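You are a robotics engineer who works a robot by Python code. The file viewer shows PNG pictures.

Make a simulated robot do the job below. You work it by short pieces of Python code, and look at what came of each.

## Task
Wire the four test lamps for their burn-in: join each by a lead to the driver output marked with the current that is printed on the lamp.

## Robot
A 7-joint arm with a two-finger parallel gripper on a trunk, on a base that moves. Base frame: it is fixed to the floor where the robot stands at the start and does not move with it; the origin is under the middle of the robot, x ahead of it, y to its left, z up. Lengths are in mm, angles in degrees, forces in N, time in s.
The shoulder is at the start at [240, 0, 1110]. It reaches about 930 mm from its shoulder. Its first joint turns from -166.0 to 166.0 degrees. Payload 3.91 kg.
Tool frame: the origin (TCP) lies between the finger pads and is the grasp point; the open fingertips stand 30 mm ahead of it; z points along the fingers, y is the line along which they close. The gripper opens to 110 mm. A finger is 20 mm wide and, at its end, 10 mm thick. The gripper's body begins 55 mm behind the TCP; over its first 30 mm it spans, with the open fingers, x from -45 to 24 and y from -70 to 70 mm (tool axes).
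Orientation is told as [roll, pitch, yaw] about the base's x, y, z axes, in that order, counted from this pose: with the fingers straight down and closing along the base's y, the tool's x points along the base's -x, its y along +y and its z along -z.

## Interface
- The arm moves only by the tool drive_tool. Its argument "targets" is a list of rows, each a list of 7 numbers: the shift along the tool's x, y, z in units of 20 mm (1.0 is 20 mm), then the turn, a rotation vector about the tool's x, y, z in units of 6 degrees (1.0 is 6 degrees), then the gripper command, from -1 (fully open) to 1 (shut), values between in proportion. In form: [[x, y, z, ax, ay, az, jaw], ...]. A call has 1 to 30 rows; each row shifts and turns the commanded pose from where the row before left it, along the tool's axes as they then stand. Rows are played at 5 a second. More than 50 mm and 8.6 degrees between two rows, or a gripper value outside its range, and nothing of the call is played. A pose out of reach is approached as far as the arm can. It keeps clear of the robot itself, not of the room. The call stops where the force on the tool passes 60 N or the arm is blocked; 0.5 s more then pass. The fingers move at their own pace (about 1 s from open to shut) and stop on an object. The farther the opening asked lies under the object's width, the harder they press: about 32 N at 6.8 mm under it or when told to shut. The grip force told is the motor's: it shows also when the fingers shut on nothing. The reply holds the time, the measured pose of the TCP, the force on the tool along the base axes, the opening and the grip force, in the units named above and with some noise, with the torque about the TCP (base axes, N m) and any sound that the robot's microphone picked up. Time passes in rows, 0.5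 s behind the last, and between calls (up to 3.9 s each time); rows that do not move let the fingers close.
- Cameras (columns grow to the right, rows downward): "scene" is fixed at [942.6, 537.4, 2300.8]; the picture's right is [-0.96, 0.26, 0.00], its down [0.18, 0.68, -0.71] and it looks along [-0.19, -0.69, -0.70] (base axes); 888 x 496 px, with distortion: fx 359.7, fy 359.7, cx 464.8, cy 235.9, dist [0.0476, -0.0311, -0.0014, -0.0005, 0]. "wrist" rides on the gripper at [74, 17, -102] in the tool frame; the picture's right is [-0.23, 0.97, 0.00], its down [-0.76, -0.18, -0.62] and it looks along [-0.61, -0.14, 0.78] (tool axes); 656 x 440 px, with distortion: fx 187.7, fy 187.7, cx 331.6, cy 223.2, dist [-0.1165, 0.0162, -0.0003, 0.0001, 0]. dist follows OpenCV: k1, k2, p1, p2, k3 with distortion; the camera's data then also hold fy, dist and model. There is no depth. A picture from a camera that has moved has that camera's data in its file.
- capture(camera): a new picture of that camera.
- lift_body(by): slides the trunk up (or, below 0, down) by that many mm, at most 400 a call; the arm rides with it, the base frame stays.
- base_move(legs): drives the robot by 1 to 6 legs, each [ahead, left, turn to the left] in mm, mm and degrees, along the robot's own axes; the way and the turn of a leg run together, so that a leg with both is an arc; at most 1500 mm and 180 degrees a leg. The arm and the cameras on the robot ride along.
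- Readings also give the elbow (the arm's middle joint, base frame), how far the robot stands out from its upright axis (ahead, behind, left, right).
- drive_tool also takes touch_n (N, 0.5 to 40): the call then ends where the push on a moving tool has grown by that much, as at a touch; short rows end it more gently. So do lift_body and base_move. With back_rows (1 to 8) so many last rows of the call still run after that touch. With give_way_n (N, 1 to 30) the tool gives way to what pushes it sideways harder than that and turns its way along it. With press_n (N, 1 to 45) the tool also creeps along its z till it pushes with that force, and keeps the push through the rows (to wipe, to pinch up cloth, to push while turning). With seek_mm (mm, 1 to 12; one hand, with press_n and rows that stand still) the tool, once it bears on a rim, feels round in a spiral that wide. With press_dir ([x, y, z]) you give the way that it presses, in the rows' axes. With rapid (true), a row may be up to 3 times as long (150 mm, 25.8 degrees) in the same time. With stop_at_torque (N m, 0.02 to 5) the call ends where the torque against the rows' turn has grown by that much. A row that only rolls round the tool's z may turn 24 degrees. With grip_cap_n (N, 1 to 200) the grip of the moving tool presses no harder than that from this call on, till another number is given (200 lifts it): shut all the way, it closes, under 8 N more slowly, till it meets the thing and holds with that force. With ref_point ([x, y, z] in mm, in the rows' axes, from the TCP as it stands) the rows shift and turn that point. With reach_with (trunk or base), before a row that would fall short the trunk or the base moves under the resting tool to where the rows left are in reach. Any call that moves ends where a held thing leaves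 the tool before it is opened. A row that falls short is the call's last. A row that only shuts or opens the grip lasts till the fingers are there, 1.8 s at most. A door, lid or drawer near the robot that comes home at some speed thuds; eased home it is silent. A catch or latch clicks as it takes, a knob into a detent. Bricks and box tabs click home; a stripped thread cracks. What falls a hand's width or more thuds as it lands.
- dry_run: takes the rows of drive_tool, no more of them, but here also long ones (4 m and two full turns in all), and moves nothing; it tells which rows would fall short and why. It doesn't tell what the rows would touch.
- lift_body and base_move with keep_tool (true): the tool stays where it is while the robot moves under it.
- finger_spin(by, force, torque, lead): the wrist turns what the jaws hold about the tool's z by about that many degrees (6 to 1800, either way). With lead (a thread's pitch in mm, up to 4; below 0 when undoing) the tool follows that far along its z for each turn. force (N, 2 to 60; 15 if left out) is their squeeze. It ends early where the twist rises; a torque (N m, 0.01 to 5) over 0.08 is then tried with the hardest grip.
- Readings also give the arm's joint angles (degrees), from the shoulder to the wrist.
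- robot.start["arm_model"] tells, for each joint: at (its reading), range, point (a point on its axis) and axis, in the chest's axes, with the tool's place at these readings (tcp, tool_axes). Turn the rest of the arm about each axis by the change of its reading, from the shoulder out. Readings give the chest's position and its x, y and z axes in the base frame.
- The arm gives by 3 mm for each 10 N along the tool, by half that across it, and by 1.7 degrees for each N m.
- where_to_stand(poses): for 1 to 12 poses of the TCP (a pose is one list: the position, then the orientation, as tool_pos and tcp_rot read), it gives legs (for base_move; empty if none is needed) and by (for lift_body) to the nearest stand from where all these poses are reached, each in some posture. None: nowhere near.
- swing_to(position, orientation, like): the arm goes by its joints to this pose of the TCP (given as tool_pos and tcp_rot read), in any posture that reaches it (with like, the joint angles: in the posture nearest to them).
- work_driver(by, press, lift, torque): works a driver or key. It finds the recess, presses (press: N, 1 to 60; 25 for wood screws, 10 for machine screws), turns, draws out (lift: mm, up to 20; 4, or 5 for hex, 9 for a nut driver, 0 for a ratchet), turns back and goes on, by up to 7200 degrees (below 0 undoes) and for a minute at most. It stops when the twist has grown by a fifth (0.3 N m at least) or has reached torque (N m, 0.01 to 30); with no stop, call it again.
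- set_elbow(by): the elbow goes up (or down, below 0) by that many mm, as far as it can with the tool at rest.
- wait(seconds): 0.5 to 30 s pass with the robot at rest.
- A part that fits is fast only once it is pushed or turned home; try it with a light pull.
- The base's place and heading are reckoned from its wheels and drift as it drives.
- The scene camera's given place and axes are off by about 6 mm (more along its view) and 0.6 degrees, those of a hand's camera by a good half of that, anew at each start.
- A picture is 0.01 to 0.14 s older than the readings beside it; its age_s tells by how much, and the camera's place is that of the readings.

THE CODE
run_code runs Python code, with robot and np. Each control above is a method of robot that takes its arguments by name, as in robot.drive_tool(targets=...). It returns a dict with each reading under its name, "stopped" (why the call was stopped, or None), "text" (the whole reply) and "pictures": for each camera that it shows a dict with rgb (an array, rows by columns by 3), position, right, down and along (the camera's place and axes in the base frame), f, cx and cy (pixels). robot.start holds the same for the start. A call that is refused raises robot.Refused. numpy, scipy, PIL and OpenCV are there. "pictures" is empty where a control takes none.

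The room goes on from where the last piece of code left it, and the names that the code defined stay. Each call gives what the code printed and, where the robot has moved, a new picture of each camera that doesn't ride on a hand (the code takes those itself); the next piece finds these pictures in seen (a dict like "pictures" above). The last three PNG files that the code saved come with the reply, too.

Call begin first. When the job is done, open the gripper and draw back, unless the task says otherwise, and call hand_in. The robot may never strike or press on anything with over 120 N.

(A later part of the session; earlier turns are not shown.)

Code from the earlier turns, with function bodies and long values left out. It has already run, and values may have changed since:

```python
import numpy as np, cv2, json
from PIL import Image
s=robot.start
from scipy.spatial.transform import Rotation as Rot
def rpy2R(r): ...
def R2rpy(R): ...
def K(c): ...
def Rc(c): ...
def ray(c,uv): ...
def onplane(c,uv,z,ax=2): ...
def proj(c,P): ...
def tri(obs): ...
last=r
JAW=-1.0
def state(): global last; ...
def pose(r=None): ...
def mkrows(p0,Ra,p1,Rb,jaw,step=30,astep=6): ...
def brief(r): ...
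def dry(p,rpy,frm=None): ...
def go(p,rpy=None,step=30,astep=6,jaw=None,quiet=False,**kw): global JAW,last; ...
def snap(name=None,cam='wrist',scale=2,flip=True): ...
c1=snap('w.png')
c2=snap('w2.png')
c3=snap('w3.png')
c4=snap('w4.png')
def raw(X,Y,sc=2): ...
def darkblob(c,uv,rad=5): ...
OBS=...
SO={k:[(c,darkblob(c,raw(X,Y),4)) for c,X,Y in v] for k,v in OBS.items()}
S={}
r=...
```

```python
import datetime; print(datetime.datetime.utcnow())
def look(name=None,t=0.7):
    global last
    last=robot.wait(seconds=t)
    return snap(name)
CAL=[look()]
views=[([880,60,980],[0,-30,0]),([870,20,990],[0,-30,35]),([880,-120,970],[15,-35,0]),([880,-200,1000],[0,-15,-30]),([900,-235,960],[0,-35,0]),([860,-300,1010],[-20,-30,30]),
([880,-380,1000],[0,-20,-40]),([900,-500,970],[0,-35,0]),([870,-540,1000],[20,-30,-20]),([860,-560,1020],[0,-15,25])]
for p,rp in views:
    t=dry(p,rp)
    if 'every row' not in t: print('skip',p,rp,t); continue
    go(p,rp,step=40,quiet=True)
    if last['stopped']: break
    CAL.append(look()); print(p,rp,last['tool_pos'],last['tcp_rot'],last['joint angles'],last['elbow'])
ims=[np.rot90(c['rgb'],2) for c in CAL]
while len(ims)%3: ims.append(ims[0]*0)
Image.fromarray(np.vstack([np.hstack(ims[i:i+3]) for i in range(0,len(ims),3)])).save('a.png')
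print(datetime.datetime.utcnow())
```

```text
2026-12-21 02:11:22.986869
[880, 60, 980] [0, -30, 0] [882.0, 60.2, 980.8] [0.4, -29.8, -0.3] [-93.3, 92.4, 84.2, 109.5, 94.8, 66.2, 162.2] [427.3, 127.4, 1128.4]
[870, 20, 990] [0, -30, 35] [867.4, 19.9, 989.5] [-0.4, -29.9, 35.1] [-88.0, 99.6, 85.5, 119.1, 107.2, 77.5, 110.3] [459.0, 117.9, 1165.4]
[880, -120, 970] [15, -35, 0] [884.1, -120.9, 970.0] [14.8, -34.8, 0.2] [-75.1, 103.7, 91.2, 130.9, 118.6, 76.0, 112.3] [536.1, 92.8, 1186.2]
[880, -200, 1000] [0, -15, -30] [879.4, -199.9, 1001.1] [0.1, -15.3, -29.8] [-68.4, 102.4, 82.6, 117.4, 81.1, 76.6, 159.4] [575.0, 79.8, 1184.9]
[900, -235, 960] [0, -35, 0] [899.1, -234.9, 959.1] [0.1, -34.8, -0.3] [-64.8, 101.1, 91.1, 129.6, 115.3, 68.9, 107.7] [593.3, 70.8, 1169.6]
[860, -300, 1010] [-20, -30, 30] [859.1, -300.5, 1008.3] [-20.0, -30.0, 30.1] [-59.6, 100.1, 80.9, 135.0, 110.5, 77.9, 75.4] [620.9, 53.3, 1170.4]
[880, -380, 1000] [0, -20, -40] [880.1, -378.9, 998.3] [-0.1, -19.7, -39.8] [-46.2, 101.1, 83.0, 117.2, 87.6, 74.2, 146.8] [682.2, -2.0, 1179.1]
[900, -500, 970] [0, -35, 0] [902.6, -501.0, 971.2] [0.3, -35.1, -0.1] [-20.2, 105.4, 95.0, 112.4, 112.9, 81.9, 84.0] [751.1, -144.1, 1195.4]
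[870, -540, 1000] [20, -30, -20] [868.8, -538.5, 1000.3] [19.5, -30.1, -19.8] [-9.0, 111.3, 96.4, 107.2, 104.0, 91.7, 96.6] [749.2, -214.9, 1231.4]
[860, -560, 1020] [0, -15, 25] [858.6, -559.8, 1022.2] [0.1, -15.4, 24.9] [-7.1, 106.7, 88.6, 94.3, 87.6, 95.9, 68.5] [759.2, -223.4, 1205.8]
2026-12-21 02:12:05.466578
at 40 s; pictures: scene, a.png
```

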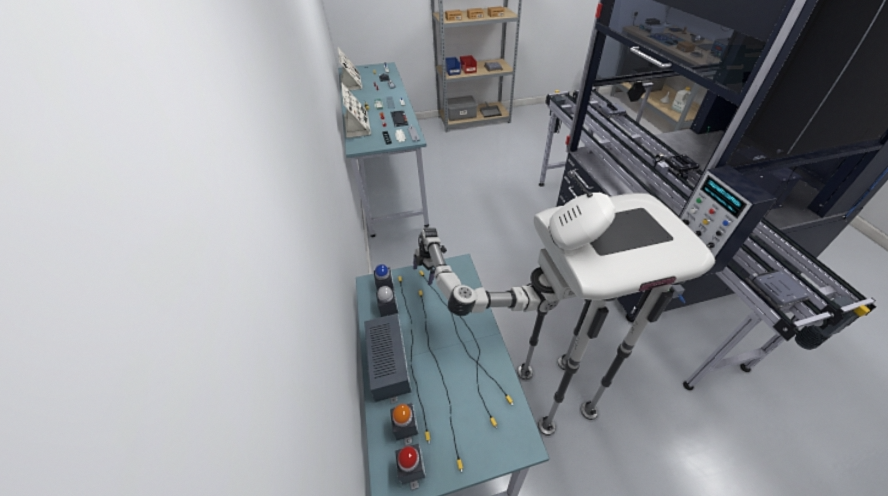

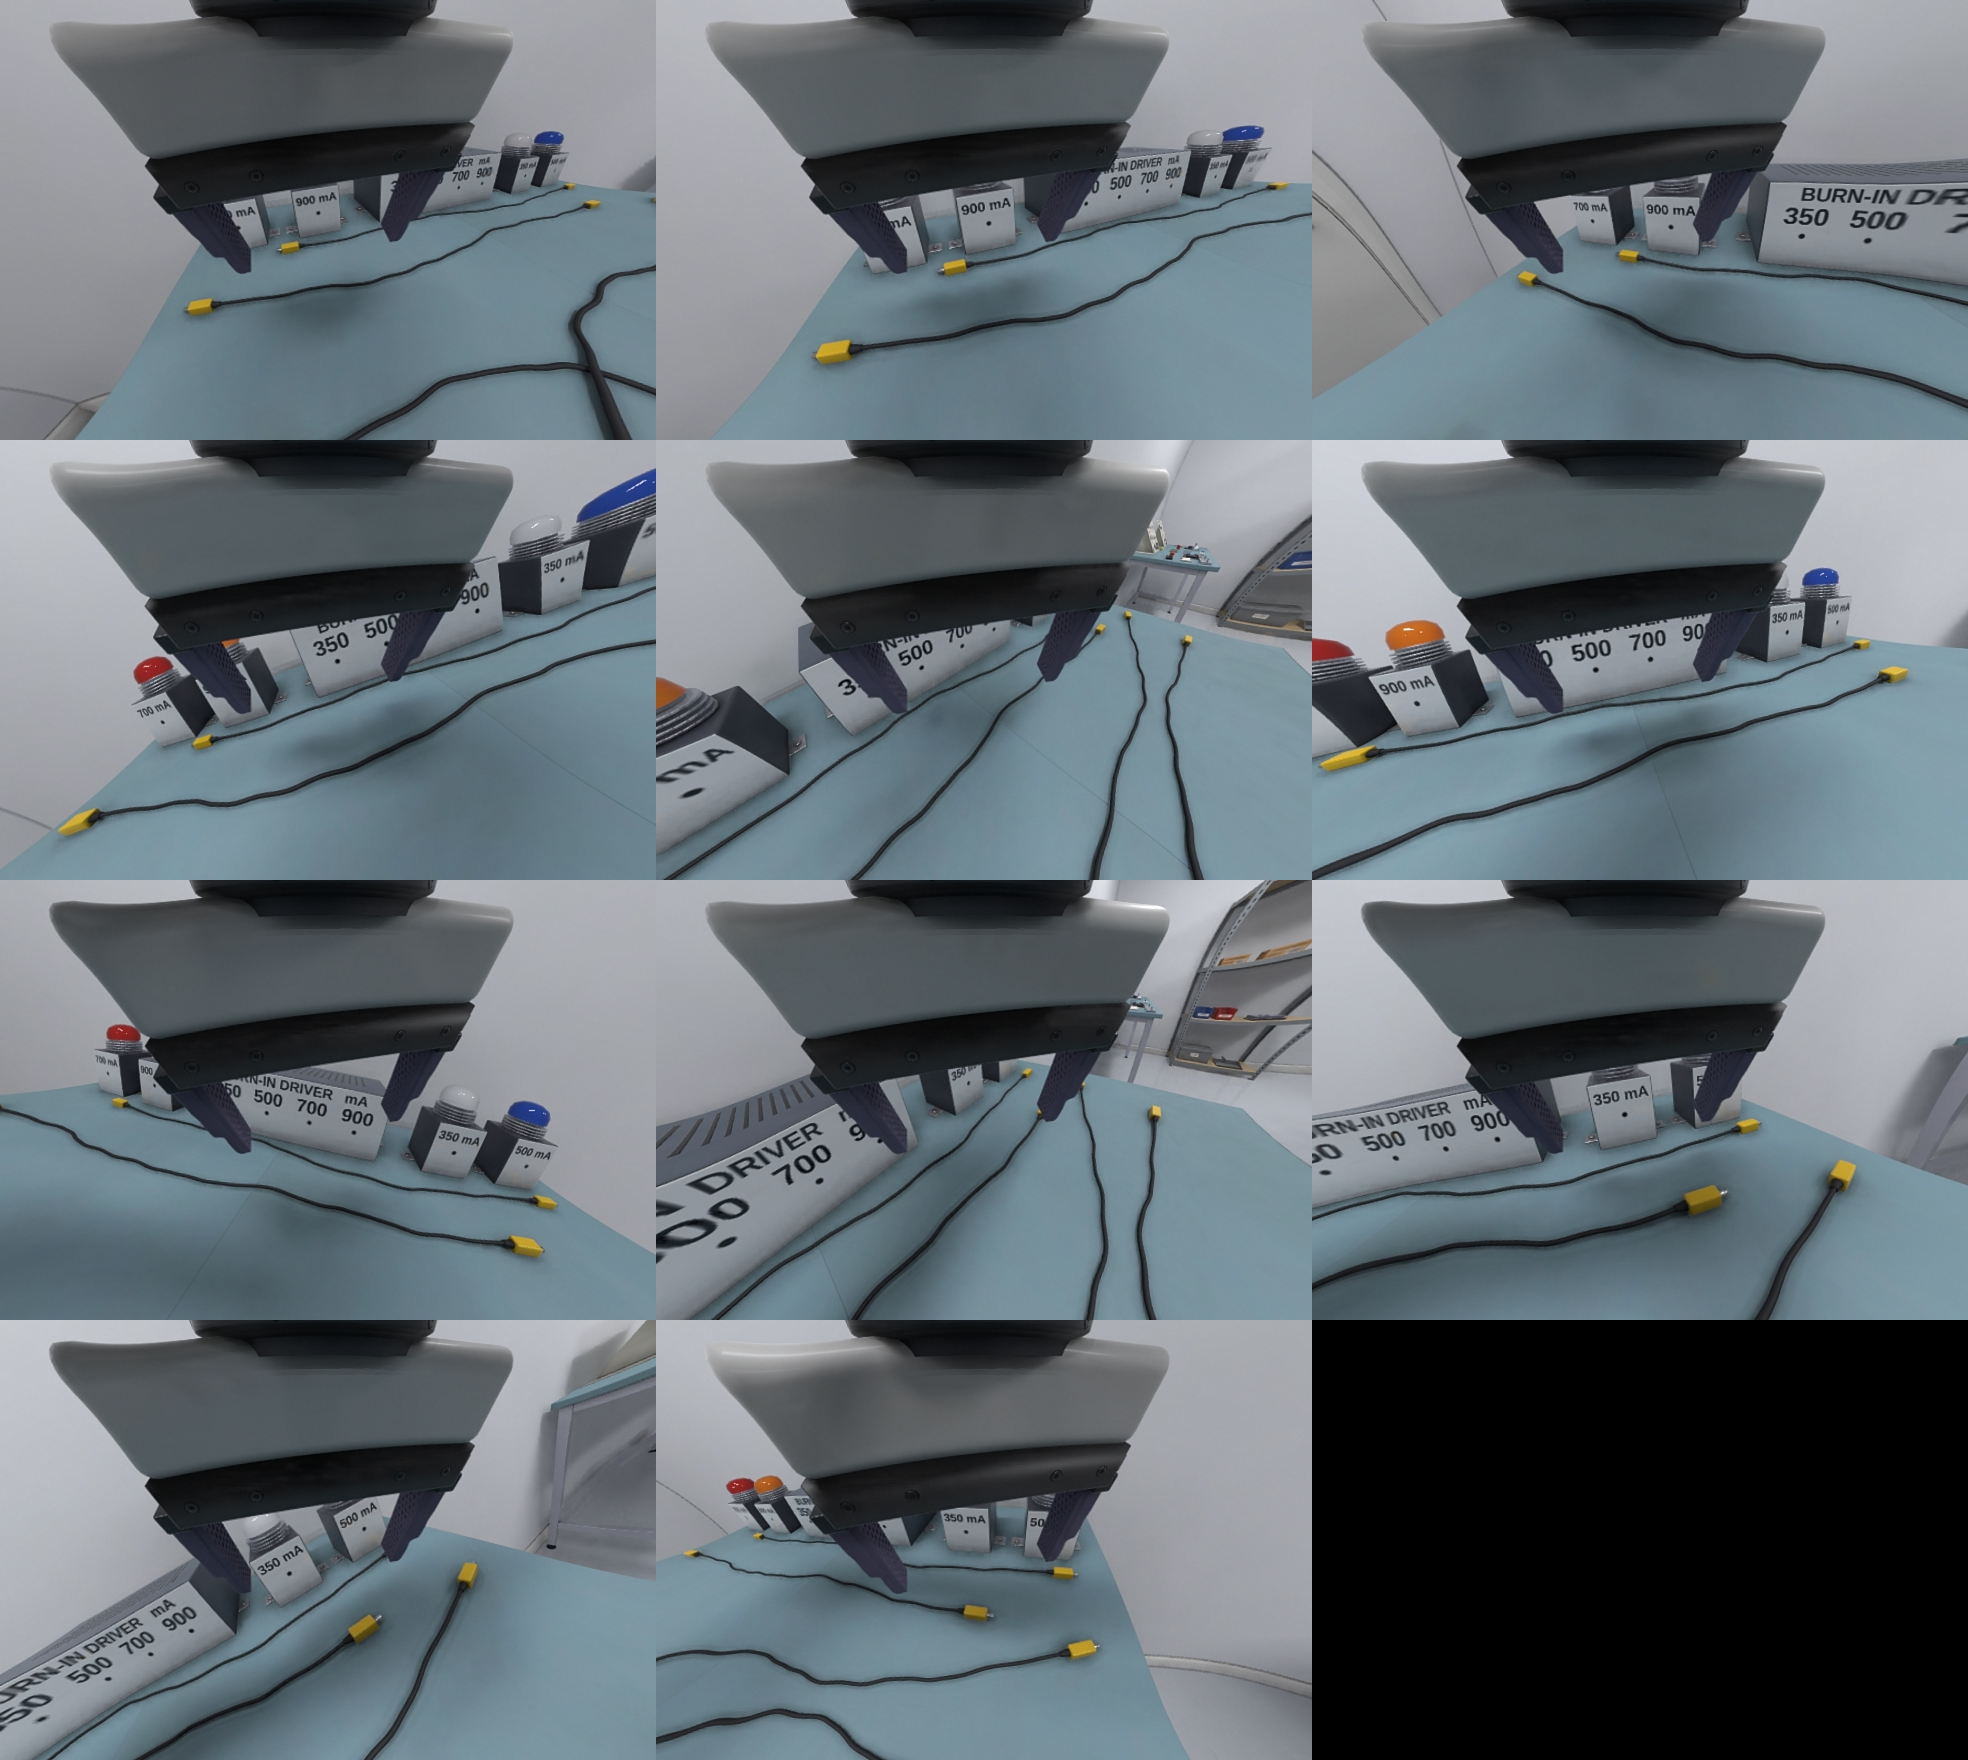

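```python
from scipy.optimize import least_squares
names=list(S)
def findsock(c,P):
    uv=proj(c,P)
    q=Rc(c)@(P-c['position'])
    if q[2]<20 or np.hypot(q[0],q[1])/q[2]>1.6 or not(12<uv[0]<643 and 12<uv[1]<427): return None
    rpx=np.linalg.norm(proj(c,P+[0,3,0])-uv); rpx=max(rpx,np.linalg.norm(proj(c,P+[0,0,3])-uv))
    rad=int(np.ceil(rpx+2.2))
    try: b=darkblob(c,uv,rad+1); b=darkblob(c,b,rad)
    except Exception: return None
    if not np.all(np.isfinite(b)): return None
    g=c['rgb'].astype(float).mean(2)
    ring=[g[int(round(b[1]+(rad+0.5)*np.sin(a))),int(round(b[0]+(rad+0.5)*np.cos(a)))] for a in np.linspace(0,6.28,16)]
    cen=g[int(round(b[1])),int(round(b[0]))]
    if min(ring)<0.8*np.median(ring) or cen>0.65*np.median(ring) or np.median(ring)<90 or np.linalg.norm(b-uv)>6: return None
    return b
obs=[]
for i,c in enumerate(CAL):
    for j,k in enumerate(names):
        b=findsock(c,S[k])
        if b is not None: obs.append((i,j,b))
print(len(obs))
# nominal camera in tool
tc0=np.mean([c['tool'][1].T@(c['position']-c['tool'][0]) for c in CAL],0)
Rct0=Rot.from_matrix([ (Rc(c)@c['tool'][1]) for c in CAL]).mean().as_matrix()
print(tc0,np.std([c['tool'][1].T@(c['position']-c['tool'][0]) for c in CAL],0))
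def corr(c,x):
    d=dict(c); M=Rc(c); Rt=M.T@Rct0   # tool axes
    d['position']=np.array(c['position'])+Rt@x[:3]
    M2=Rot.from_rotvec(np.radians(x[3:6])).as_matrix()@M
    d['right'],d['down'],d['along']=M2
    return d
def res(x):
    cs=[corr(c,x) for c in CAL]; P=x[6:].reshape(-1,3)
    return np.concatenate([proj(cs[i],P[j])-b for i,j,b in obs]+[x[:3]/3*0.3,x[3:6]/0.4*0.3])
x0=np.r_[np.zeros(6),np.concatenate([S[k] for k in names])]
print('rms0',np.sqrt(np.mean(res(x0)**2)))
o=least_squares(res,x0,loss='soft_l1',f_scale=0.5)
print('rms',np.sqrt(np.mean(o.fun**2)),np.round(o.x[:6],2).tolist())
cov=np.linalg.inv(o.jac.T@o.jac)*np.mean(o.fun**2); print(np.round(np.sqrt(np.diag(cov))[:9],2).tolist())
for k,P in zip(names,o.x[6:].reshape(-1,3)): print(k,P)
for (i,j,b),e in zip(obs,o.fun.reshape(-1,2)): print(i,names[j],e,end='; ')
```

```text
41
[  74.5   17.7 -101. ] [1.3 1.  0.9]
rms0 0.8029814073549149
rms 0.2642251938106378 [-0.87, -1.46, -1.07, 0.15, -0.08, -0.04]
[0.49, 0.39, 0.71, 0.08, 0.05, 0.03, 1.29, 1.46, 0.94]
red [996.6 162.3 925.2]
orange [999.1  29.9 924.8]
d350 [1002.2 -130.   924.1]
d500 [1002.4 -199.4  924.3]
d700 [1002.9 -269.6  924.4]
d900 [1003.8 -339.6  924.6]
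white [1005.8 -500.5  924.2]
blue [1006.9 -635.4  924.4]
0 orange [-0.  -0.4]; 0 d700 [ 0.3 -0.3]; 0 d900 [ 0.3 -0.1]; 0 white [ 0.1 -0.1]; 1 orange [-0.2 -0.2]; 1 d500 [ 0.1 -0. ]; 1 d700 [-0.2  0.1]; 1 d900 [-0.3  0.3]; 1 white [-0.4  0.2]; 2 red [ 0.1 -0.2]; 2 orange [ 0.5 -0. ]; 2 d350 [-0.   0.1]; 2 d500 [ 0.1 -0.1]; 3 red [-0.2  0. ]; 3 d350 [-0.  -0.1]; 3 d900 [0.3 0. ]; 4 d500 [-0.4  0. ]; 4 d700 [-0.4  0.2]; 4 d900 [-0.1  0.4]; 5 orange [-0.2  0.4]; 5 d500 [-0.   0.1]; 5 d700 [0.  0.1]; 5 white [ 0.3 -0.1]; 5 blue [ 0.3 -0. ]; 6 red [0.1 0.3]; 6 d500 [0.1 0.1]; 6 d700 [0.1 0.1]; 6 d900 [-0.   0.2]; 6 white [-0.4 -0.2]; 6 blue [-0.4 -0.2]; 7 d700 [0.6 0.2]; 7 white [0.5 0.3]; 8 d700 [-0.4 -0.5]; 8 d900 [-0.2 -0.4]; 8 white [ 0.  -0.7]; 9 d700 [-0.  -0.6]; 9 d900 [ 0.  -0.3]; 9 white [-0.3  0.1]; 9 blue [0.2 0. ]; 10 orange [0.4 0.4]; 10 white [0.4 0.7];
at 40 s; pictures: none, as the robot has not moved
```

```python
XC=o.x[:6].copy(); S={k:P for k,P in zip(names,o.x[6:].reshape(-1,3))}
def fromtool(c):
    d=dict(c);p,R=c['tool'];d['position']=p+R@tc0;d['right'],d['down'],d['along']=Rct0@R.T;return d
def res2(x):
    cs=[corr(fromtool(c),x) for c in CAL]; P=x[6:].reshape(-1,3)
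    return np.concatenate([proj(cs[i],P[j])-b for i,j,b in obs]+[x[:3]/3*0.3,x[3:6]/0.4*0.3])
o2=least_squares(res2,x0,loss='soft_l1',f_scale=0.5)
print('rms',np.sqrt(np.mean(o2.fun**2)),np.round(o2.x[:6],2).tolist())
def camtool(c):
    M=Rc(c); Rt=M.T@Rct0; return np.array(c['position'])-Rt@tc0, Rt
for c,v in zip(CAL,[([820,50,1000],[0,-25,0])]+views):
    p,R=camtool(c); print(v, p, np.round(R2rpy(R),2), c['tool'][0], R2rpy(c['tool'][1]))
```

```text
rms 0.3200342467669907 [-2.76, -3.29, -3.39, 0.01, 0.16, 0.01]
([820, 50, 1000], [0, -25, 0]) [ 821.6   50.5 1001.3] [ -0.  -25.3   0. ] [ 820.7   50.  1000.5] [  0.  -25.2   0. ]
([880, 60, 980], [0, -30, 0]) [881.9  60.4 980.7] [  0.4 -29.8  -0.2] [882.   60.2 980.8] [  0.4 -29.8  -0.3]
([870, 20, 990], [0, -30, 35]) [870.5  20.  989.5] [ -0.4 -29.9  35.2] [867.4  19.9 989.5] [ -0.4 -29.9  35.1]
([880, -120, 970], [15, -35, 0]) [ 883.1 -121.2  969.8] [ 15.  -35.    0.2] [ 884.1 -120.9  970. ] [ 14.8 -34.8   0.2]
([880, -200, 1000], [0, -15, -30]) [ 878.8 -197.7 1000.4] [  0.2 -15.1 -29.8] [ 879.4 -199.9 1001.1] [  0.1 -15.3 -29.8]
([900, -235, 960], [0, -35, 0]) [ 898.6 -233.9  959.3] [  0.  -34.6  -0.3] [ 899.1 -234.9  959.1] [  0.1 -34.8  -0.3]
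([860, -300, 1010], [-20, -30, 30]) [ 860.6 -298.5 1008.8] [-20.  -30.   30.1] [ 859.1 -300.5 1008.3] [-20.  -30.   30.1]
([880, -380, 1000], [0, -20, -40]) [ 879.  -378.1  998.1] [ -0.1 -19.9 -39.8] [ 880.1 -378.9  998.3] [ -0.1 -19.7 -39.8]
([900, -500, 970], [0, -35, 0]) [ 901.6 -501.4  973. ] [  0.2 -35.   -0.2] [ 902.6 -501.   971.2] [  0.3 -35.1  -0.1]
([870, -540, 1000], [20, -30, -20]) [ 868.3 -538.6 1000.2] [ 19.6 -30.  -19.9] [ 868.8 -538.5 1000.3] [ 19.5 -30.1 -19.8]
([860, -560, 1020], [0, -15, 25]) [ 858.9 -561.8 1020.5] [ -0.1 -15.4  24.9] [ 858.6 -559.8 1022.2] [  0.1 -15.4  24.9]
at 40 s; pictures: none, as the robot has not moved
```

```python
def cc(c): return corr(c,XC)
ct=cc({**CAL[0],'position':tc0,'right':Rct0[0],'down':Rct0[1],'along':Rct0[2]})  # camera in tool frame
print(ct['position'])
for nm,X,Y,x in [('blackL',292,330,24),('blackR',948,250,24),('blackL2',352,418,24),('blackR2',908,335,24),('greyL',103,50,24),('greyR',1022,62,24),('tipL',500,541,10),('tipL2',478,547,10),('tipR',778,483,10),('tipR2',800,478,10),('tipLin',502,500,-10),('tipRin',763,447,-10)]:
    print(nm,onplane(ct,raw(X,Y),x,0))
AM=s['arm_model']
def fk(q):
    T=np.eye(4); pts=[]
    for qi,a0,p,ax in zip(q,AM['at'],AM['point'],AM['axis']):
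        p=np.array(p);R=Rot.from_rotvec(np.array(ax)/np.linalg.norm(ax)*np.radians(qi-a0)).as_matrix()
        pts.append(T[:3,:3]@p+T[:3,3])
        A=np.eye(4);A[:3,:3]=R;A[:3,3]=p-R@p;T=T@A
    return T[:3,:3]@AM['tcp']+T[:3,3],T[:3,:3]@np.array(AM['tool_axes']).T,np.array(pts)
p,R,_=fk(last['joint angles']);print(p+last['chest position'],R2rpy(R),last['tool_pos'],last['tcp_rot'])
lo,hi=np.array(AM['range']).T
def ik(p,rpy,q0,chest=None):
    chest=np.array(last['chest position']) if chest is None else chest
    Rt=rpy2R(rpy)
    def f(q):
        a,b,_=fk(q); return np.r_[a+chest-p,300*Rot.from_matrix(b@Rt.T).as_rotvec(),0.02*(q-q0)]
    o=least_squares(f,np.clip(q0,lo+1,hi-1),bounds=(lo,hi)); return o.x,round(np.linalg.norm(o.fun[:6]),1),fk(o.x)[2][3]+chest
qa=np.array([-45,103,88,115,100,80,110.]); qb=qa+[0,0,0,0,-180,-160,-180]
T={'L2l':([877,195,900],[0,-30,90]),'L2r':([885,-535,900],[0,-30,-90]),'L3r':([855,-660,900],[0,-30,-60]),'L4r':([730,-628,900],[0,-30,-90]),'L3l':([650,120,900],[0,-30,110]),'L4l':([740,150,900],[0,-30,110]),'red':([975,162,940],[0,-30,0]),'blue':([985,-635,940],[0,-30,0]),'d500':([985,-200,940],[0,-30,0])}
for k,(p,r) in T.items():
    print(k,ik(np.array(p),r,qa),'|',ik(np.array(p),r,qb))
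```

```text
[  73.6   16.3 -102. ]
blackL [ 24.   55.  -75.5]
blackR [ 24.  -51.2 -75.4]
blackL2 [ 24.   56.7 -57.3]
blackR2 [ 24.  -53.4 -55.8]
greyL [  24.    50.9 -102.3]
greyR [  24.   -45.9 -101.9]
tipL [10.  57.2 27.2]
tipL2 [10.  65.9 28.6]
tipR [ 10.  -52.7  27.7]
tipR2 [ 10.  -62.8  27.7]
tipLin [-10.   57.7  31.6]
tipRin [-10.  -55.6  30.3]
[ 859.1 -561.6 1021.1] [  0.  -15.5  24.8] [858.6, -559.8, 1022.2] [0.1, -15.4, 24.9]
L2l (array([-77.9,  97.8, 102.1,  87.8, 111.4,  84. ,  77.1]), np.float64(0.0), array([ 522. ,  108.5, 1145.3])) | (array([ -77.9,   97.8,  102.1,   87.8,  -68.6,  -84. , -102.9]), np.float64(0.0), array([ 521.9,  108.5, 1145.2]))
L2r (array([-23.7, 110.9, 111.6, 113. ,  90. ,  32.1, 172. ]), np.float64(68.7), array([ 738.4, -126.8, 1220.1])) | (array([-27.6,  81. ,  86.3, 101. , -91.1, -66.7,  18.8]), np.float64(0.0), array([ 744.9, -100.1, 1049.4]))
L3r (array([ -9.1,  91.2,  94.7, 100.1, 107. ,  59.9, 143.7]), np.float64(0.0), array([ 774.2, -212. , 1108. ])) | (array([ -9.1,  91.1,  94.8, 100.1, -73. , -59.9, -36.3]), np.float64(0.0), array([ 774.2, -211.9, 1107.9]))
L4r (array([-16.4,  88.4,  93.1, 118. ,  99.7,  58.8, 166.3]), np.float64(0.0), array([ 768.3, -166.1, 1091.6])) | (array([-16.4,  88.4,  93.1, 118. , -80.3, -58.7, -13.7]), np.float64(0.0), array([ 768.3, -166. , 1091.5]))
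L3l (array([-105.7,  104.5,  101.7,  128.7,  107.9,   92.4,   46.1]), np.float64(0.0), array([ 351.8,  112.6, 1186.8])) | (array([-105.7,  104.5,  101.8,  128.7,  -72.1,  -92.4, -133.9]), np.float64(0.0), array([ 351.8,  112.6, 1186.7]))
L4l (array([-92.4, 102.6, 102.8, 111.6, 106.3,  92.5,  50.3]), np.float64(0.0), array([ 432.9,  120.2, 1174.4])) | (array([ -92.4,  102.6,  102.8,  111.6,  -73.7,  -92.5, -129.7]), np.float64(0.0), array([ 432.8,  120.2, 1174.3]))
red (array([-80.7,  95.4,  94.4,  83.4,  90. ,  55.8, 172. ]), np.float64(28.3), array([ 505.9,  114.3, 1134.6])) | (array([-79.1,  86.7,  83.7,  77.3, -86.6, -65.4,   2.5]), np.float64(0.0), array([ 515.4,  112.6, 1086.5]))
blue (array([  3.8,  96.5,  96.5,  74. , 111.7,  79.8,  99. ]), np.float64(0.0), array([ 768.3, -292.5, 1140.3])) | (array([  3.8,  96.5,  96.5,  74. , -68.3, -79.8, -81. ]), np.float64(0.0), array([ 768.3, -292.4, 1140.2]))
d500 (array([-59.1,  97.3,  93. , 110. , 109. ,  66.6, 123.2]), np.float64(0.0), array([ 627.1,   54.4, 1147.4])) | (array([-59.1,  97.3,  93. , 110. , -71. , -66.6, -56.8]), np.float64(0.0), array([ 627. ,   54.5, 1147.3]))
at 40 s; pictures: none, as the robot has not moved
```

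```python
go([780,-450,1130],[0,-30,0],step=40)
print(last['joint angles'])
q=np.array(last['joint angles'])+[0,0,0,0,-180,0,-180]; q[5]*=-1
q,e,el=ik(np.array([820,-300,1130]),[0,-30,0],q); print(q,e,el)
try:
    last=robot.swing_to(position=[820,-300,1130],orientation=[0,-30,0],like=[float(x) for x in q]); print(last['text'])
except robot.Refused as e: print('refused',e)
```

```text
t 41.0 pos [780.0, -449.8, 1128.8] rot [0.2, -30.0, -0.4] F [-0.2, 0.6, 0.1] M [0.03, 0.02, -0.03] w 109.9 ff 0.1 stop None []
[-32.1, 115.3, 67.1, 124.5, 86.3, 96.5, 84.4]
[-56.6 104.2  59.6 129.3 -91.2 -96.4 -75.1] 0.0 [ 628.6   36.7 1209.3]
t: 46.3
tool_pos: [820.0, -299.8, 1129.5]
tcp_rot: [0.1, -30.1, -0.1]
force: [-0.8, 0.2, 0.5]
moment: [-0.01, 0.0, 0.0]
grip_width: 109.9
finger_force: 0.0
joint angles: [-57.2, 105.6, 60.5, 129.3, -91.6, -94.5, -75.1]
elbow: [623.3, 36.5, 1220.4]
trunk travel left (down, up): [-619.0, 64.0]
robot x, y, heading: [171.4, -238.2, 0.2]
stands out: [672.0, 340.0, 340.0, 340.0]
chest position: [312.6, -234.7, 1104.9]
chest axes: [[1.0, 0.0014, 0.0], [-0.0014, 1.0, 0.0], [0.0, 0.0, 1.0]]
at 46 s; pictures: scene
```

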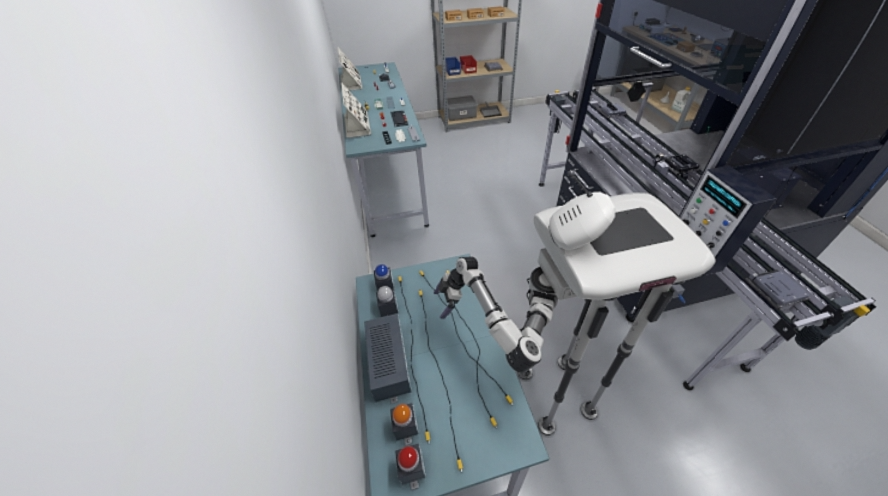

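```python
CMD=[np.array([820,-300,1130.]),rpy2R([0,-30,0])]
def resync(r=None):
    global last
    last=robot.wait(seconds=0.7); c=snap(); p,R=camtool(c); p2,R2=pose()
    CMD[0]=(p+p2)/2; CMD[1]=Rot.from_matrix([R,R2]).mean().as_matrix(); return c
def go(p,rpy=None,step=30,astep=6,jaw=None,quiet=False,extra=0,**kw):
    global last,JAW
    if jaw is not None: JAW=jaw
    p0,Ra=CMD
    Rb=Ra if rpy is None else (np.array(rpy) if np.ndim(rpy)==2 else rpy2R(rpy))
    p=np.array(p,float)
    rows=mkrows(p0,Ra,p,Rb,JAW,step,astep)+[[0,0,0,0,0,0,JAW]]*extra
    for i in range(0,len(rows),30):
        last=robot.drive_tool(targets=rows[i:i+30],**kw)
        if last['stopped']: break
    r=last
    if not quiet or r['stopped']: brief(r)
    ex=[l for l in r['text'].split('\n') if l.split(':')[0] not in ('t','tool_pos','tcp_rot','force','moment','grip_width','finger_force','joint angles','elbow','trunk travel left (down, up)','robot x, y, heading','stands out','chest position','chest axes')]
    if ex: print('   >>',ex)
    if r['stopped']: resync()
    else:
        CMD[0]=p;CMD[1]=Rb
        if np.linalg.norm(np.array(r['tool_pos'])-p)>6: print('!! off target',np.array(r['tool_pos'])-p)
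    return r
def dry(p,rpy):
    return robot.dry_run(targets=mkrows(CMD[0],CMD[1],np.array(p,float),rpy2R(rpy),JAW,45,8)[:30])['text']
def jw(width): return 1-2*width/110
def look(name=None,t=0.6):
    global last
    last=robot.wait(seconds=t)
    c=snap(name); c['cmd']=(CMD[0].copy(),CMD[1].copy()); return c
def crop(c,uv,half=40,sc=10,name=None,pts=None):
    u0,v0=np.round(uv).astype(int)
    im=cv2.copyMakeBorder(c['rgb'],half,half,half,half,cv2.BORDER_CONSTANT)[v0:v0+2*half+1,u0:u0+2*half+1]
    im=cv2.resize(im,None,fx=sc,fy=sc,interpolation=cv2.INTER_CUBIC)
    if pts is not None:
        for kind,P,col in pts:
            Q=(np.array(P).reshape(-1,2)-[u0-half,v0-half]+0.5)*sc-0.5
            if kind=='l': cv2.polylines(im,[np.round(Q*16).astype(np.int32)],False,col,1,cv2.LINE_AA,4)
            else:
                for q in Q: cv2.drawMarker(im,tuple(int(round(t)) for t in q),col,cv2.MARKER_CROSS,9,1)
    im=np.ascontiguousarray(np.rot90(im,2))
    if name: Image.fromarray(im).save(name)
    return im
def uncrop(uv,half,sc,X,Y):
    u0,v0=np.round(uv).astype(int); n=(2*half+1)*sc
    return np.array([u0-half+((n-1-X)+0.5)/sc-0.5, v0-half+((n-1-Y)+0.5)/sc-0.5])
print(dry([800,100,1050],[0,-10,90]))
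go([800,100,1050],[0,0,90],step=40)
v1=look('w1.png'); print(camtool(v1)[0],last['joint angles'],last['elbow'])
go([860,200,950],[0,0,90],step=40)
v2=look('w2.png'); print(camtool(v2)[0],last['joint angles'],last['elbow'])
```

```text
every row is in reach
t 49.9 pos [798.5, 102.2, 1049.3] rot [0.0, 0.4, 90.1] F [0.2, -0.2, -0.1] M [0.0, -0.01, 0.0] w 109.9 ff 0.1 stop None []
   >> ["joints allow a turn about the tool's z of: [270.0, -70.0]"]
[ 800.7  101.7 1050.3] [-89.9, 100.4, 76.9, 96.1, -102.1, -101.5, -98.5] [446.4, 119.7, 1176.1]
t 51.8 pos [862.3, 198.9, 950.7] rot [0.0, 0.2, 90.0] F [1.0, 0.0, -0.5] M [-0.01, 0.06, -0.01] w 109.9 ff 0.0 stop None []
   >> ["joints allow a turn about the tool's z of: [250.0, -90.0]"]
[862.1 199.8 951.7] [-79.7, 93.0, 86.5, 71.4, -91.8, -94.1, -81.7] [510.2, 112.3, 1130.8]
at 52 s; pictures: scene, w1.png, w2.png
```

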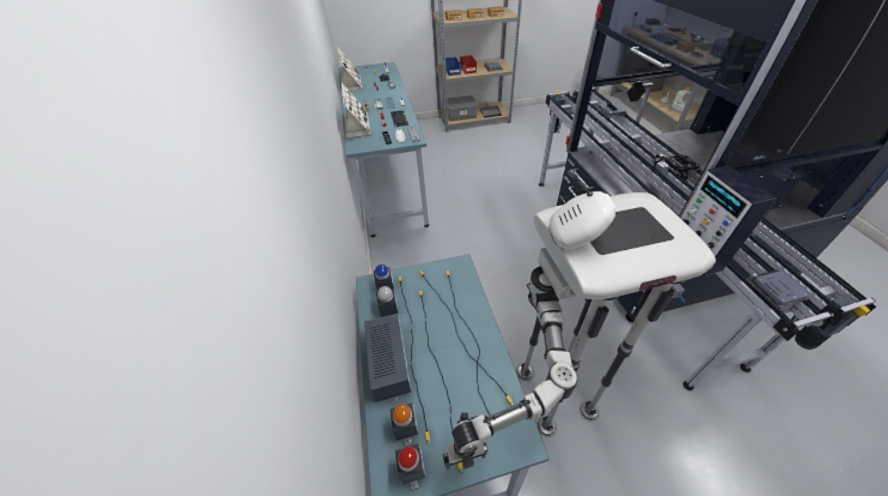

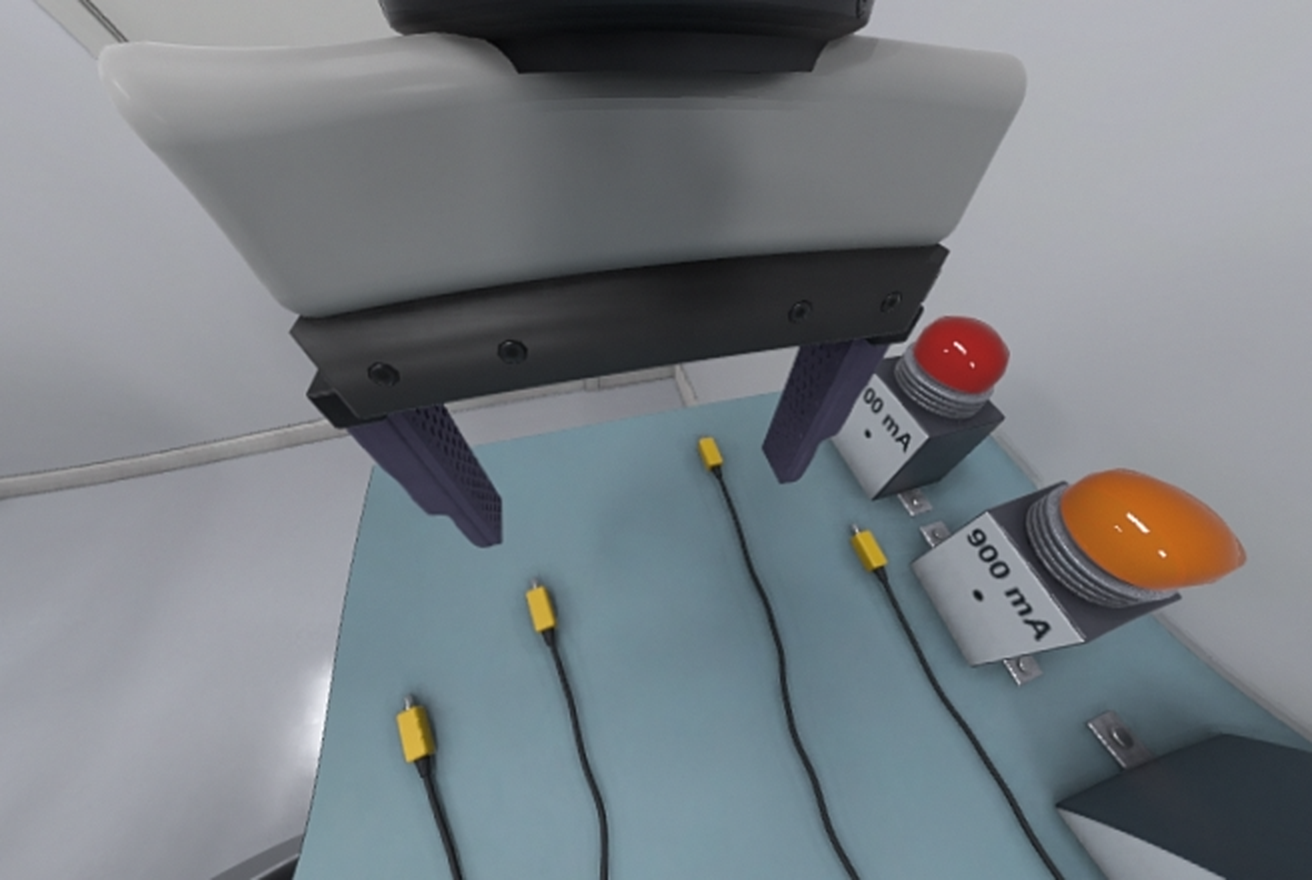

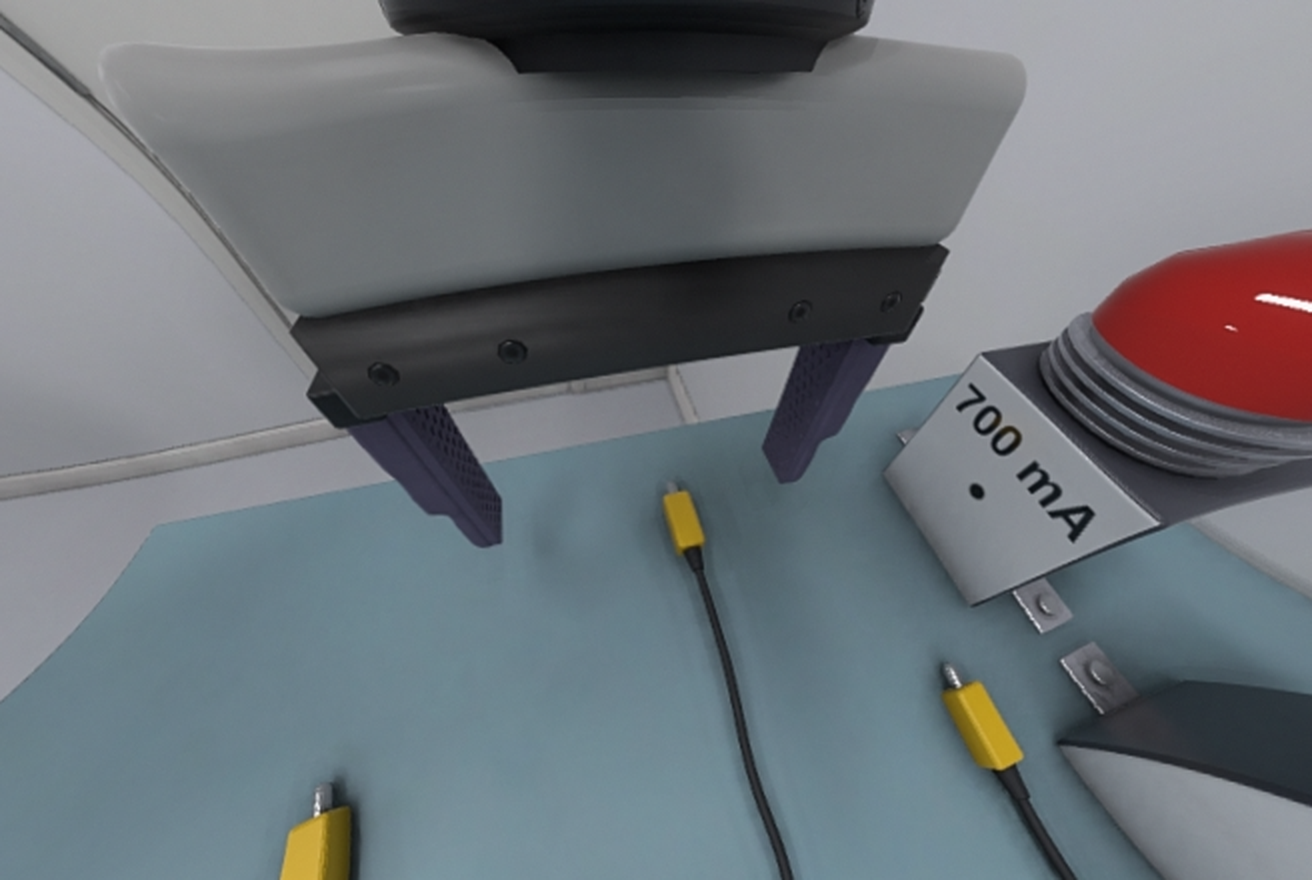

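```python
from scipy.spatial import ConvexHull
def ycont(c,uv,half=45,frac=0.5):
    im=c['rgb'].astype(np.float32); Y=(im[...,0]+im[...,1])/2-im[...,2]
    Y=np.where(im[...,0]>1.75*im[...,1],-10,Y).astype(np.float32)
    u0,v0=np.round(uv).astype(int)
    P=cv2.copyMakeBorder(Y,half,half,half,half,cv2.BORDER_CONSTANT,value=-15)[v0:v0+2*half+1,u0:u0+2*half+1]
    k=6;U=cv2.resize(P,None,fx=k,fy=k,interpolation=cv2.INTER_CUBIC)
    m=(U>45).astype(np.uint8); n,lab,st,cen=cv2.connectedComponentsWithStats(m)
    cand=[i for i in range(1,n) if st[i,4]>10*k*k]
    if not cand: return None
    i=min(cand,key=lambda i:np.linalg.norm(cen[i]-half*k))
    m0=(lab==i).astype(np.uint8)
    # local inside level
    loc=cv2.dilate(np.where(m0>0,U,0).astype(np.float32),cv2.getStructuringElement(cv2.MORPH_ELLIPSE,(4*k+1,4*k+1)))
    m=((U>-12+frac*(loc+12))&(loc>45)).astype(np.uint8)
    cs,_=cv2.findContours(m,cv2.RETR_EXTERNAL,cv2.CHAIN_APPROX_NONE)
    C=max(cs,key=len).reshape(-1,2)[::4]
    return (C+0.5)/k-0.5+[u0-half,v0-half]
SG=np.array([[a,b,c_] for a in(-1,1) for b in(-1,1) for c_ in(-1,1)],float)
def plugR(yaw,pitch=0,roll=0): return Rot.from_euler('xyz',[roll,pitch,yaw],degrees=True).as_matrix()
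def boxpts(P,R,D,ch=1.0):
    h=np.array(D)/2
    Q=np.vstack([SG*(h-ch*np.array(m)) for m in ([1,1,0],[1,0,1],[0,1,1])])
    return P+Q@R.T
def hulld(H,C):
    eq=ConvexHull(H).equations
    return (C@eq[:,:2].T+eq[:,2]).max(1)
def plug_wire(c,P,R,D,BL=9.5):
    h=np.array(D)/2;V=P+(SG*h)@R.T;out=[]
    for i in range(8):
        for j in range(i):
            if np.abs(SG[i]-SG[j]).sum()==2: out.append(('l',proj(c,V[[i,j]]),(255,0,0)))
    a=np.linspace(0,2*np.pi,20)
    for xx in (h[0],h[0]+BL):
        out.append(('l',proj(c,P+np.c_[np.full(20,xx),2.75*np.cos(a),2.75*np.sin(a)]@R.T),(0,255,0)))
    return out
ALL=[cc(c) for c in CAL+[v1,v2]]
PL={'L1l':[967,87,886,85],'L2l':[877,200,886,90],'L2r':[885,-541,886,-90],'L3r':[859,-664,886,-55]}
sets={}
for k,x in PL.items():
    sets[k]=[]
    for i,c in enumerate(ALL):
        q=Rc(c)@(np.array(x[:3])-c['position']); uv=proj(c,x[:3])
        if q[2]<20 or np.hypot(q[0],q[1])/q[2]>1.25 or np.linalg.norm(q)>330 or not(25<uv[0]<630 and 25<uv[1]<205): continue
        C=ycont(c,uv)
        if C is not None and np.linalg.norm(C.mean(0)-uv)<10: sets[k].append((i,C))
    print(k,[i for i,_ in sets[k]])
def rr(x):
    D=x[:3];z=x[3];out=[]
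    for n,k in enumerate(PL):
        y=x[4+3*n:7+3*n]
        for i,C in sets[k]: out.append(hulld(proj(ALL[i],boxpts(np.array([y[0],y[1],z]),plugR(y[2]),D)),C))
    return np.concatenate(out)
x0=np.r_[28,14,12,886,np.concatenate([[v[0],v[1],v[3]] for v in PL.values()])]
ob=least_squares(rr,x0,loss='soft_l1',f_scale=0.5); print(ob.x,np.sqrt(np.mean(ob.fun**2)))
tiles=[]
for n,k in enumerate(PL):
    y=ob.x[4+3*n:7+3*n]
    for i,C in sets[k][-3:]:
        P=np.array([y[0],y[1],ob.x[3]]);c=ALL[i]
        tiles.append(crop(c,proj(c,P),36,6,pts=plug_wire(c,P,plugR(y[2]),ob.x[:3])+[('l',C,(0,0,255))]))
def mosaic(tiles,n=3,name='a.png'):
    tiles=list(tiles)
    while len(tiles)%n: tiles.append(tiles[0]*0)
    Image.fromarray(np.vstack([np.hstack(tiles[i:i+n]) for i in range(0,len(tiles),n)])).save(name)
mosaic(tiles,4)
```

```text
L1l [0, 1, 2, 3, 11]
L2l [0, 1, 2, 12]
L2r [8, 9, 10]
L3r [9, 10]
[  26.1   12.3   11.9  886.9  969.2   86.2   89.   880.   200.5   90.4  886.  -542.3  -89.7  859.2 -664.9  -71. ] 0.8599200843636965
at 52 s; pictures: a.png
```

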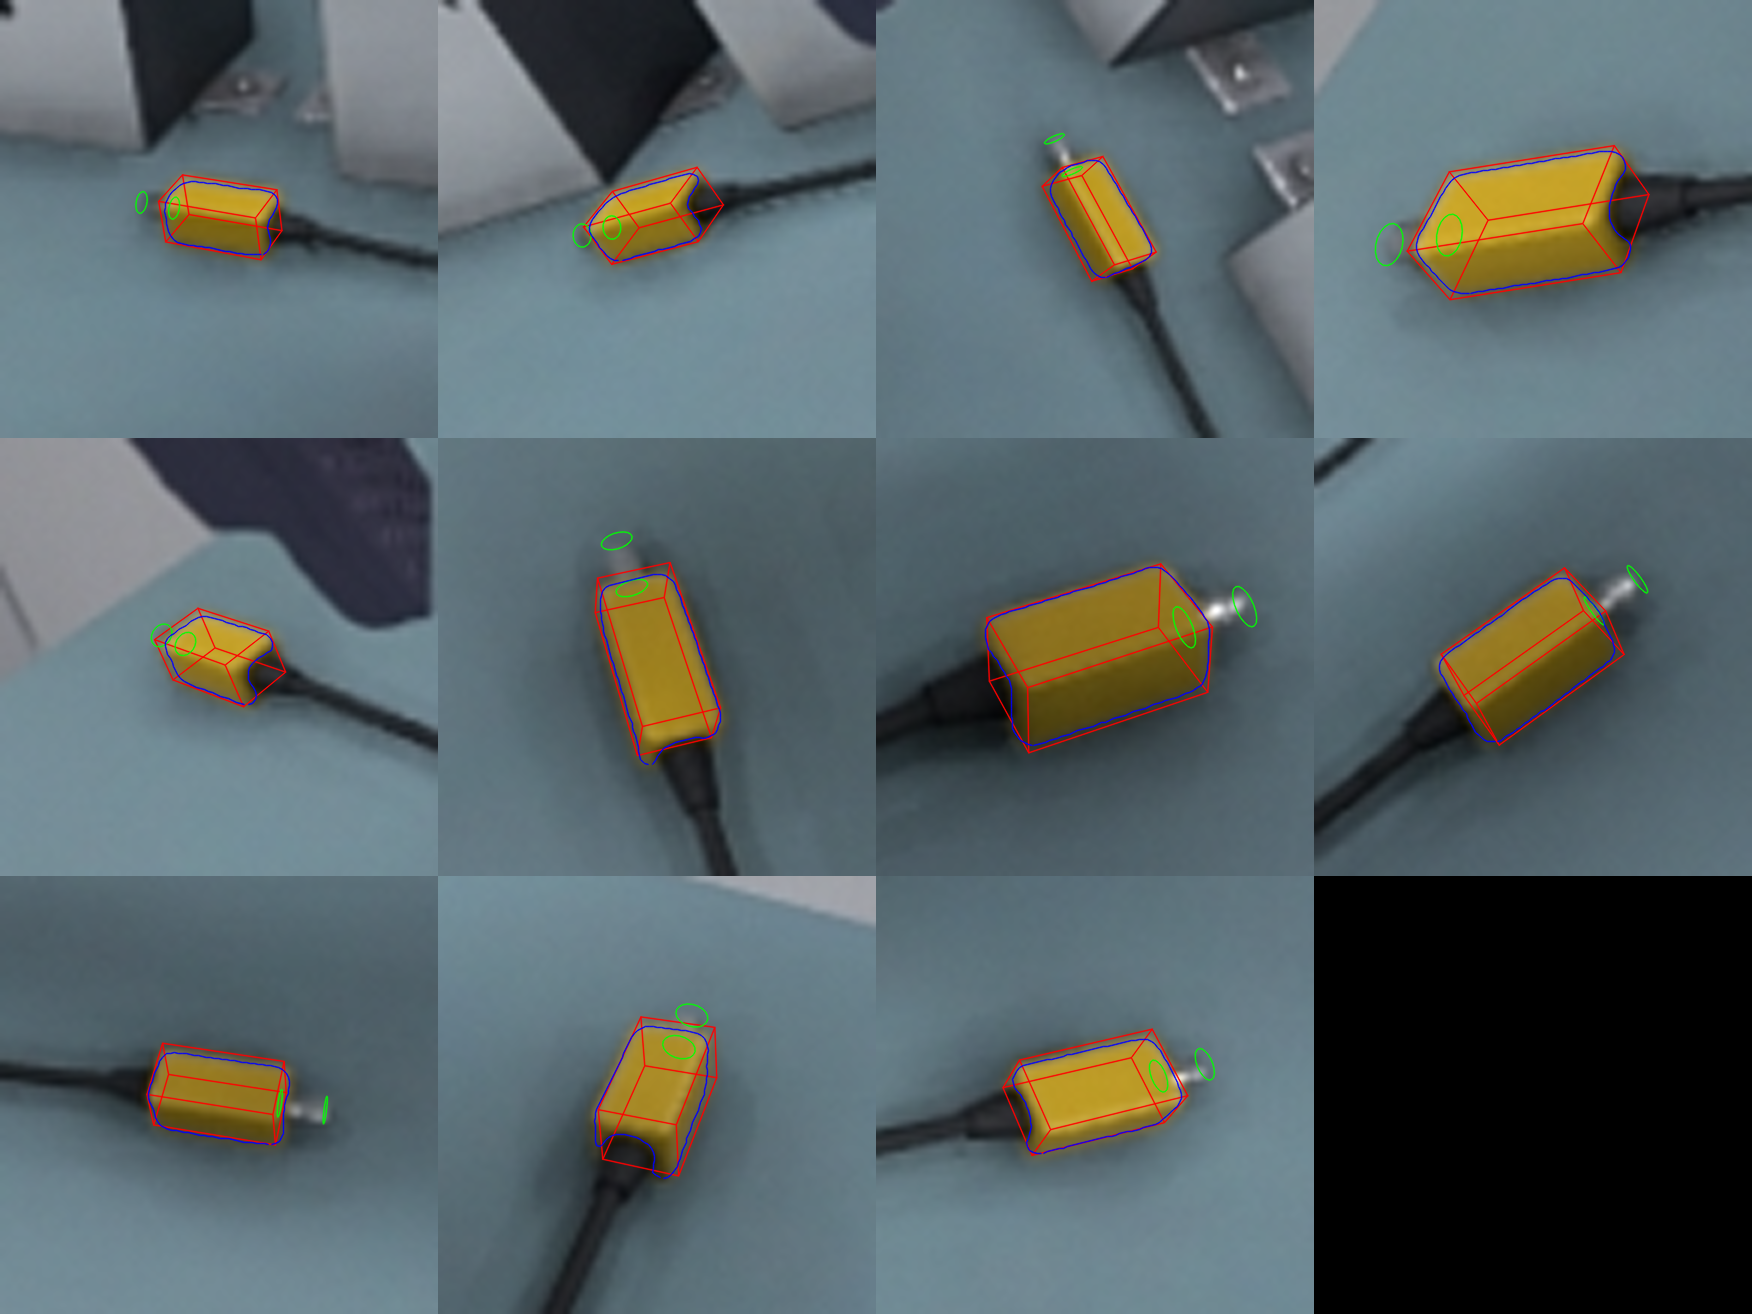

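```python
TILT=25
go([880,150,980],[0,-TILT,30],jaw=1)
go([920,135,930],[0,-TILT,0],jaw=1)
v3=look('w1.png')
r=go([920,135,906],step=3,touch_n=3)
print(r['text']); print(CMD[0],R2rpy(CMD[1]),last['mean force'])
ZT=CMD[0][2]
go([920,135,935])
```

```text
t 55.1 pos [879.7, 150.2, 979.1] rot [0.0, -25.2, 30.1] F [-0.2, -1.5, 0.7] M [0.0, 0.01, -0.03] w 0.0 ff 25.3 stop None []
   >> ["joints allow a turn about the tool's z of: [210.0, -160.0]"]
t 56.7 pos [920.2, 134.8, 930.3] rot [0.0, -25.0, 0.0] F [0.2, 0.5, 0.8] M [0.0, 0.02, 0.01] w 0.0 ff 25.2 stop None []
   >> ["joints allow a turn about the tool's z of: [170.0, -170.0]"]
t 59.5 pos [920.3, 135.1, 911.5] rot [0.0, -25.0, 0.1] F [-1.1, -0.8, 0.2] M [-0.03, 0.03, 0.01] w 0.0 ff 24.9 stop stopped in row 8: the force on the tool changed by as much as was asked; the commanded pose now lies on the row's line, as far along as the tool got []
   >> ["joints allow a turn about the tool's z of: [170.0, -170.0]", "stopped in row 8: the force on the tool changed by as much as was asked; the commanded pose now lies on the row's line, as far along as the tool got"]
t: 59.5
tool_pos: [920.3, 135.1, 911.5]
tcp_rot: [0.0, -25.0, 0.1]
force: [-1.1, -0.8, 0.2]
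moment: [-0.03, 0.03, 0.01]
grip_width: 0.0
finger_force: 24.9
joint angles: [-86.0, 84.2, 86.4, 89.9, -82.5, -68.5, -3.9]
elbow: [472.9, 120.2, 1075.5]
joints allow a turn about the tool's z of: [170.0, -170.0]
trunk travel left (down, up): [-628.0, 55.0]
robot x, y, heading: [171.4, -238.2, 0.2]
stands out: [770.0, 340.0, 434.0, 340.0]
chest position: [312.4, -234.1, 1113.3]
chest axes: [[1.0, 0.0015, 0.0001], [-0.0015, 1.0, 0.0], [-0.0001, 0.0, 1.0]]
stopped in row 8: the force on the tool changed by as much as was asked; the commanded pose now lies on the row's line, as far along as the tool got
[920.9 135.8 911.1] [ -0.  -25.    0.1] [-0.06, 0.23, 0.24]
t 60.9 pos [920.5, 133.7, 934.2] rot [0.0, -25.0, 0.1] F [0.2, 0.4, -1.1] M [0.01, 0.03, -0.01] w 0.0 ff 24.5 stop None []
   >> ["joints allow a turn about the tool's z of: [170.0, -170.0]"]
at 61 s; pictures: scene, w1.png
```

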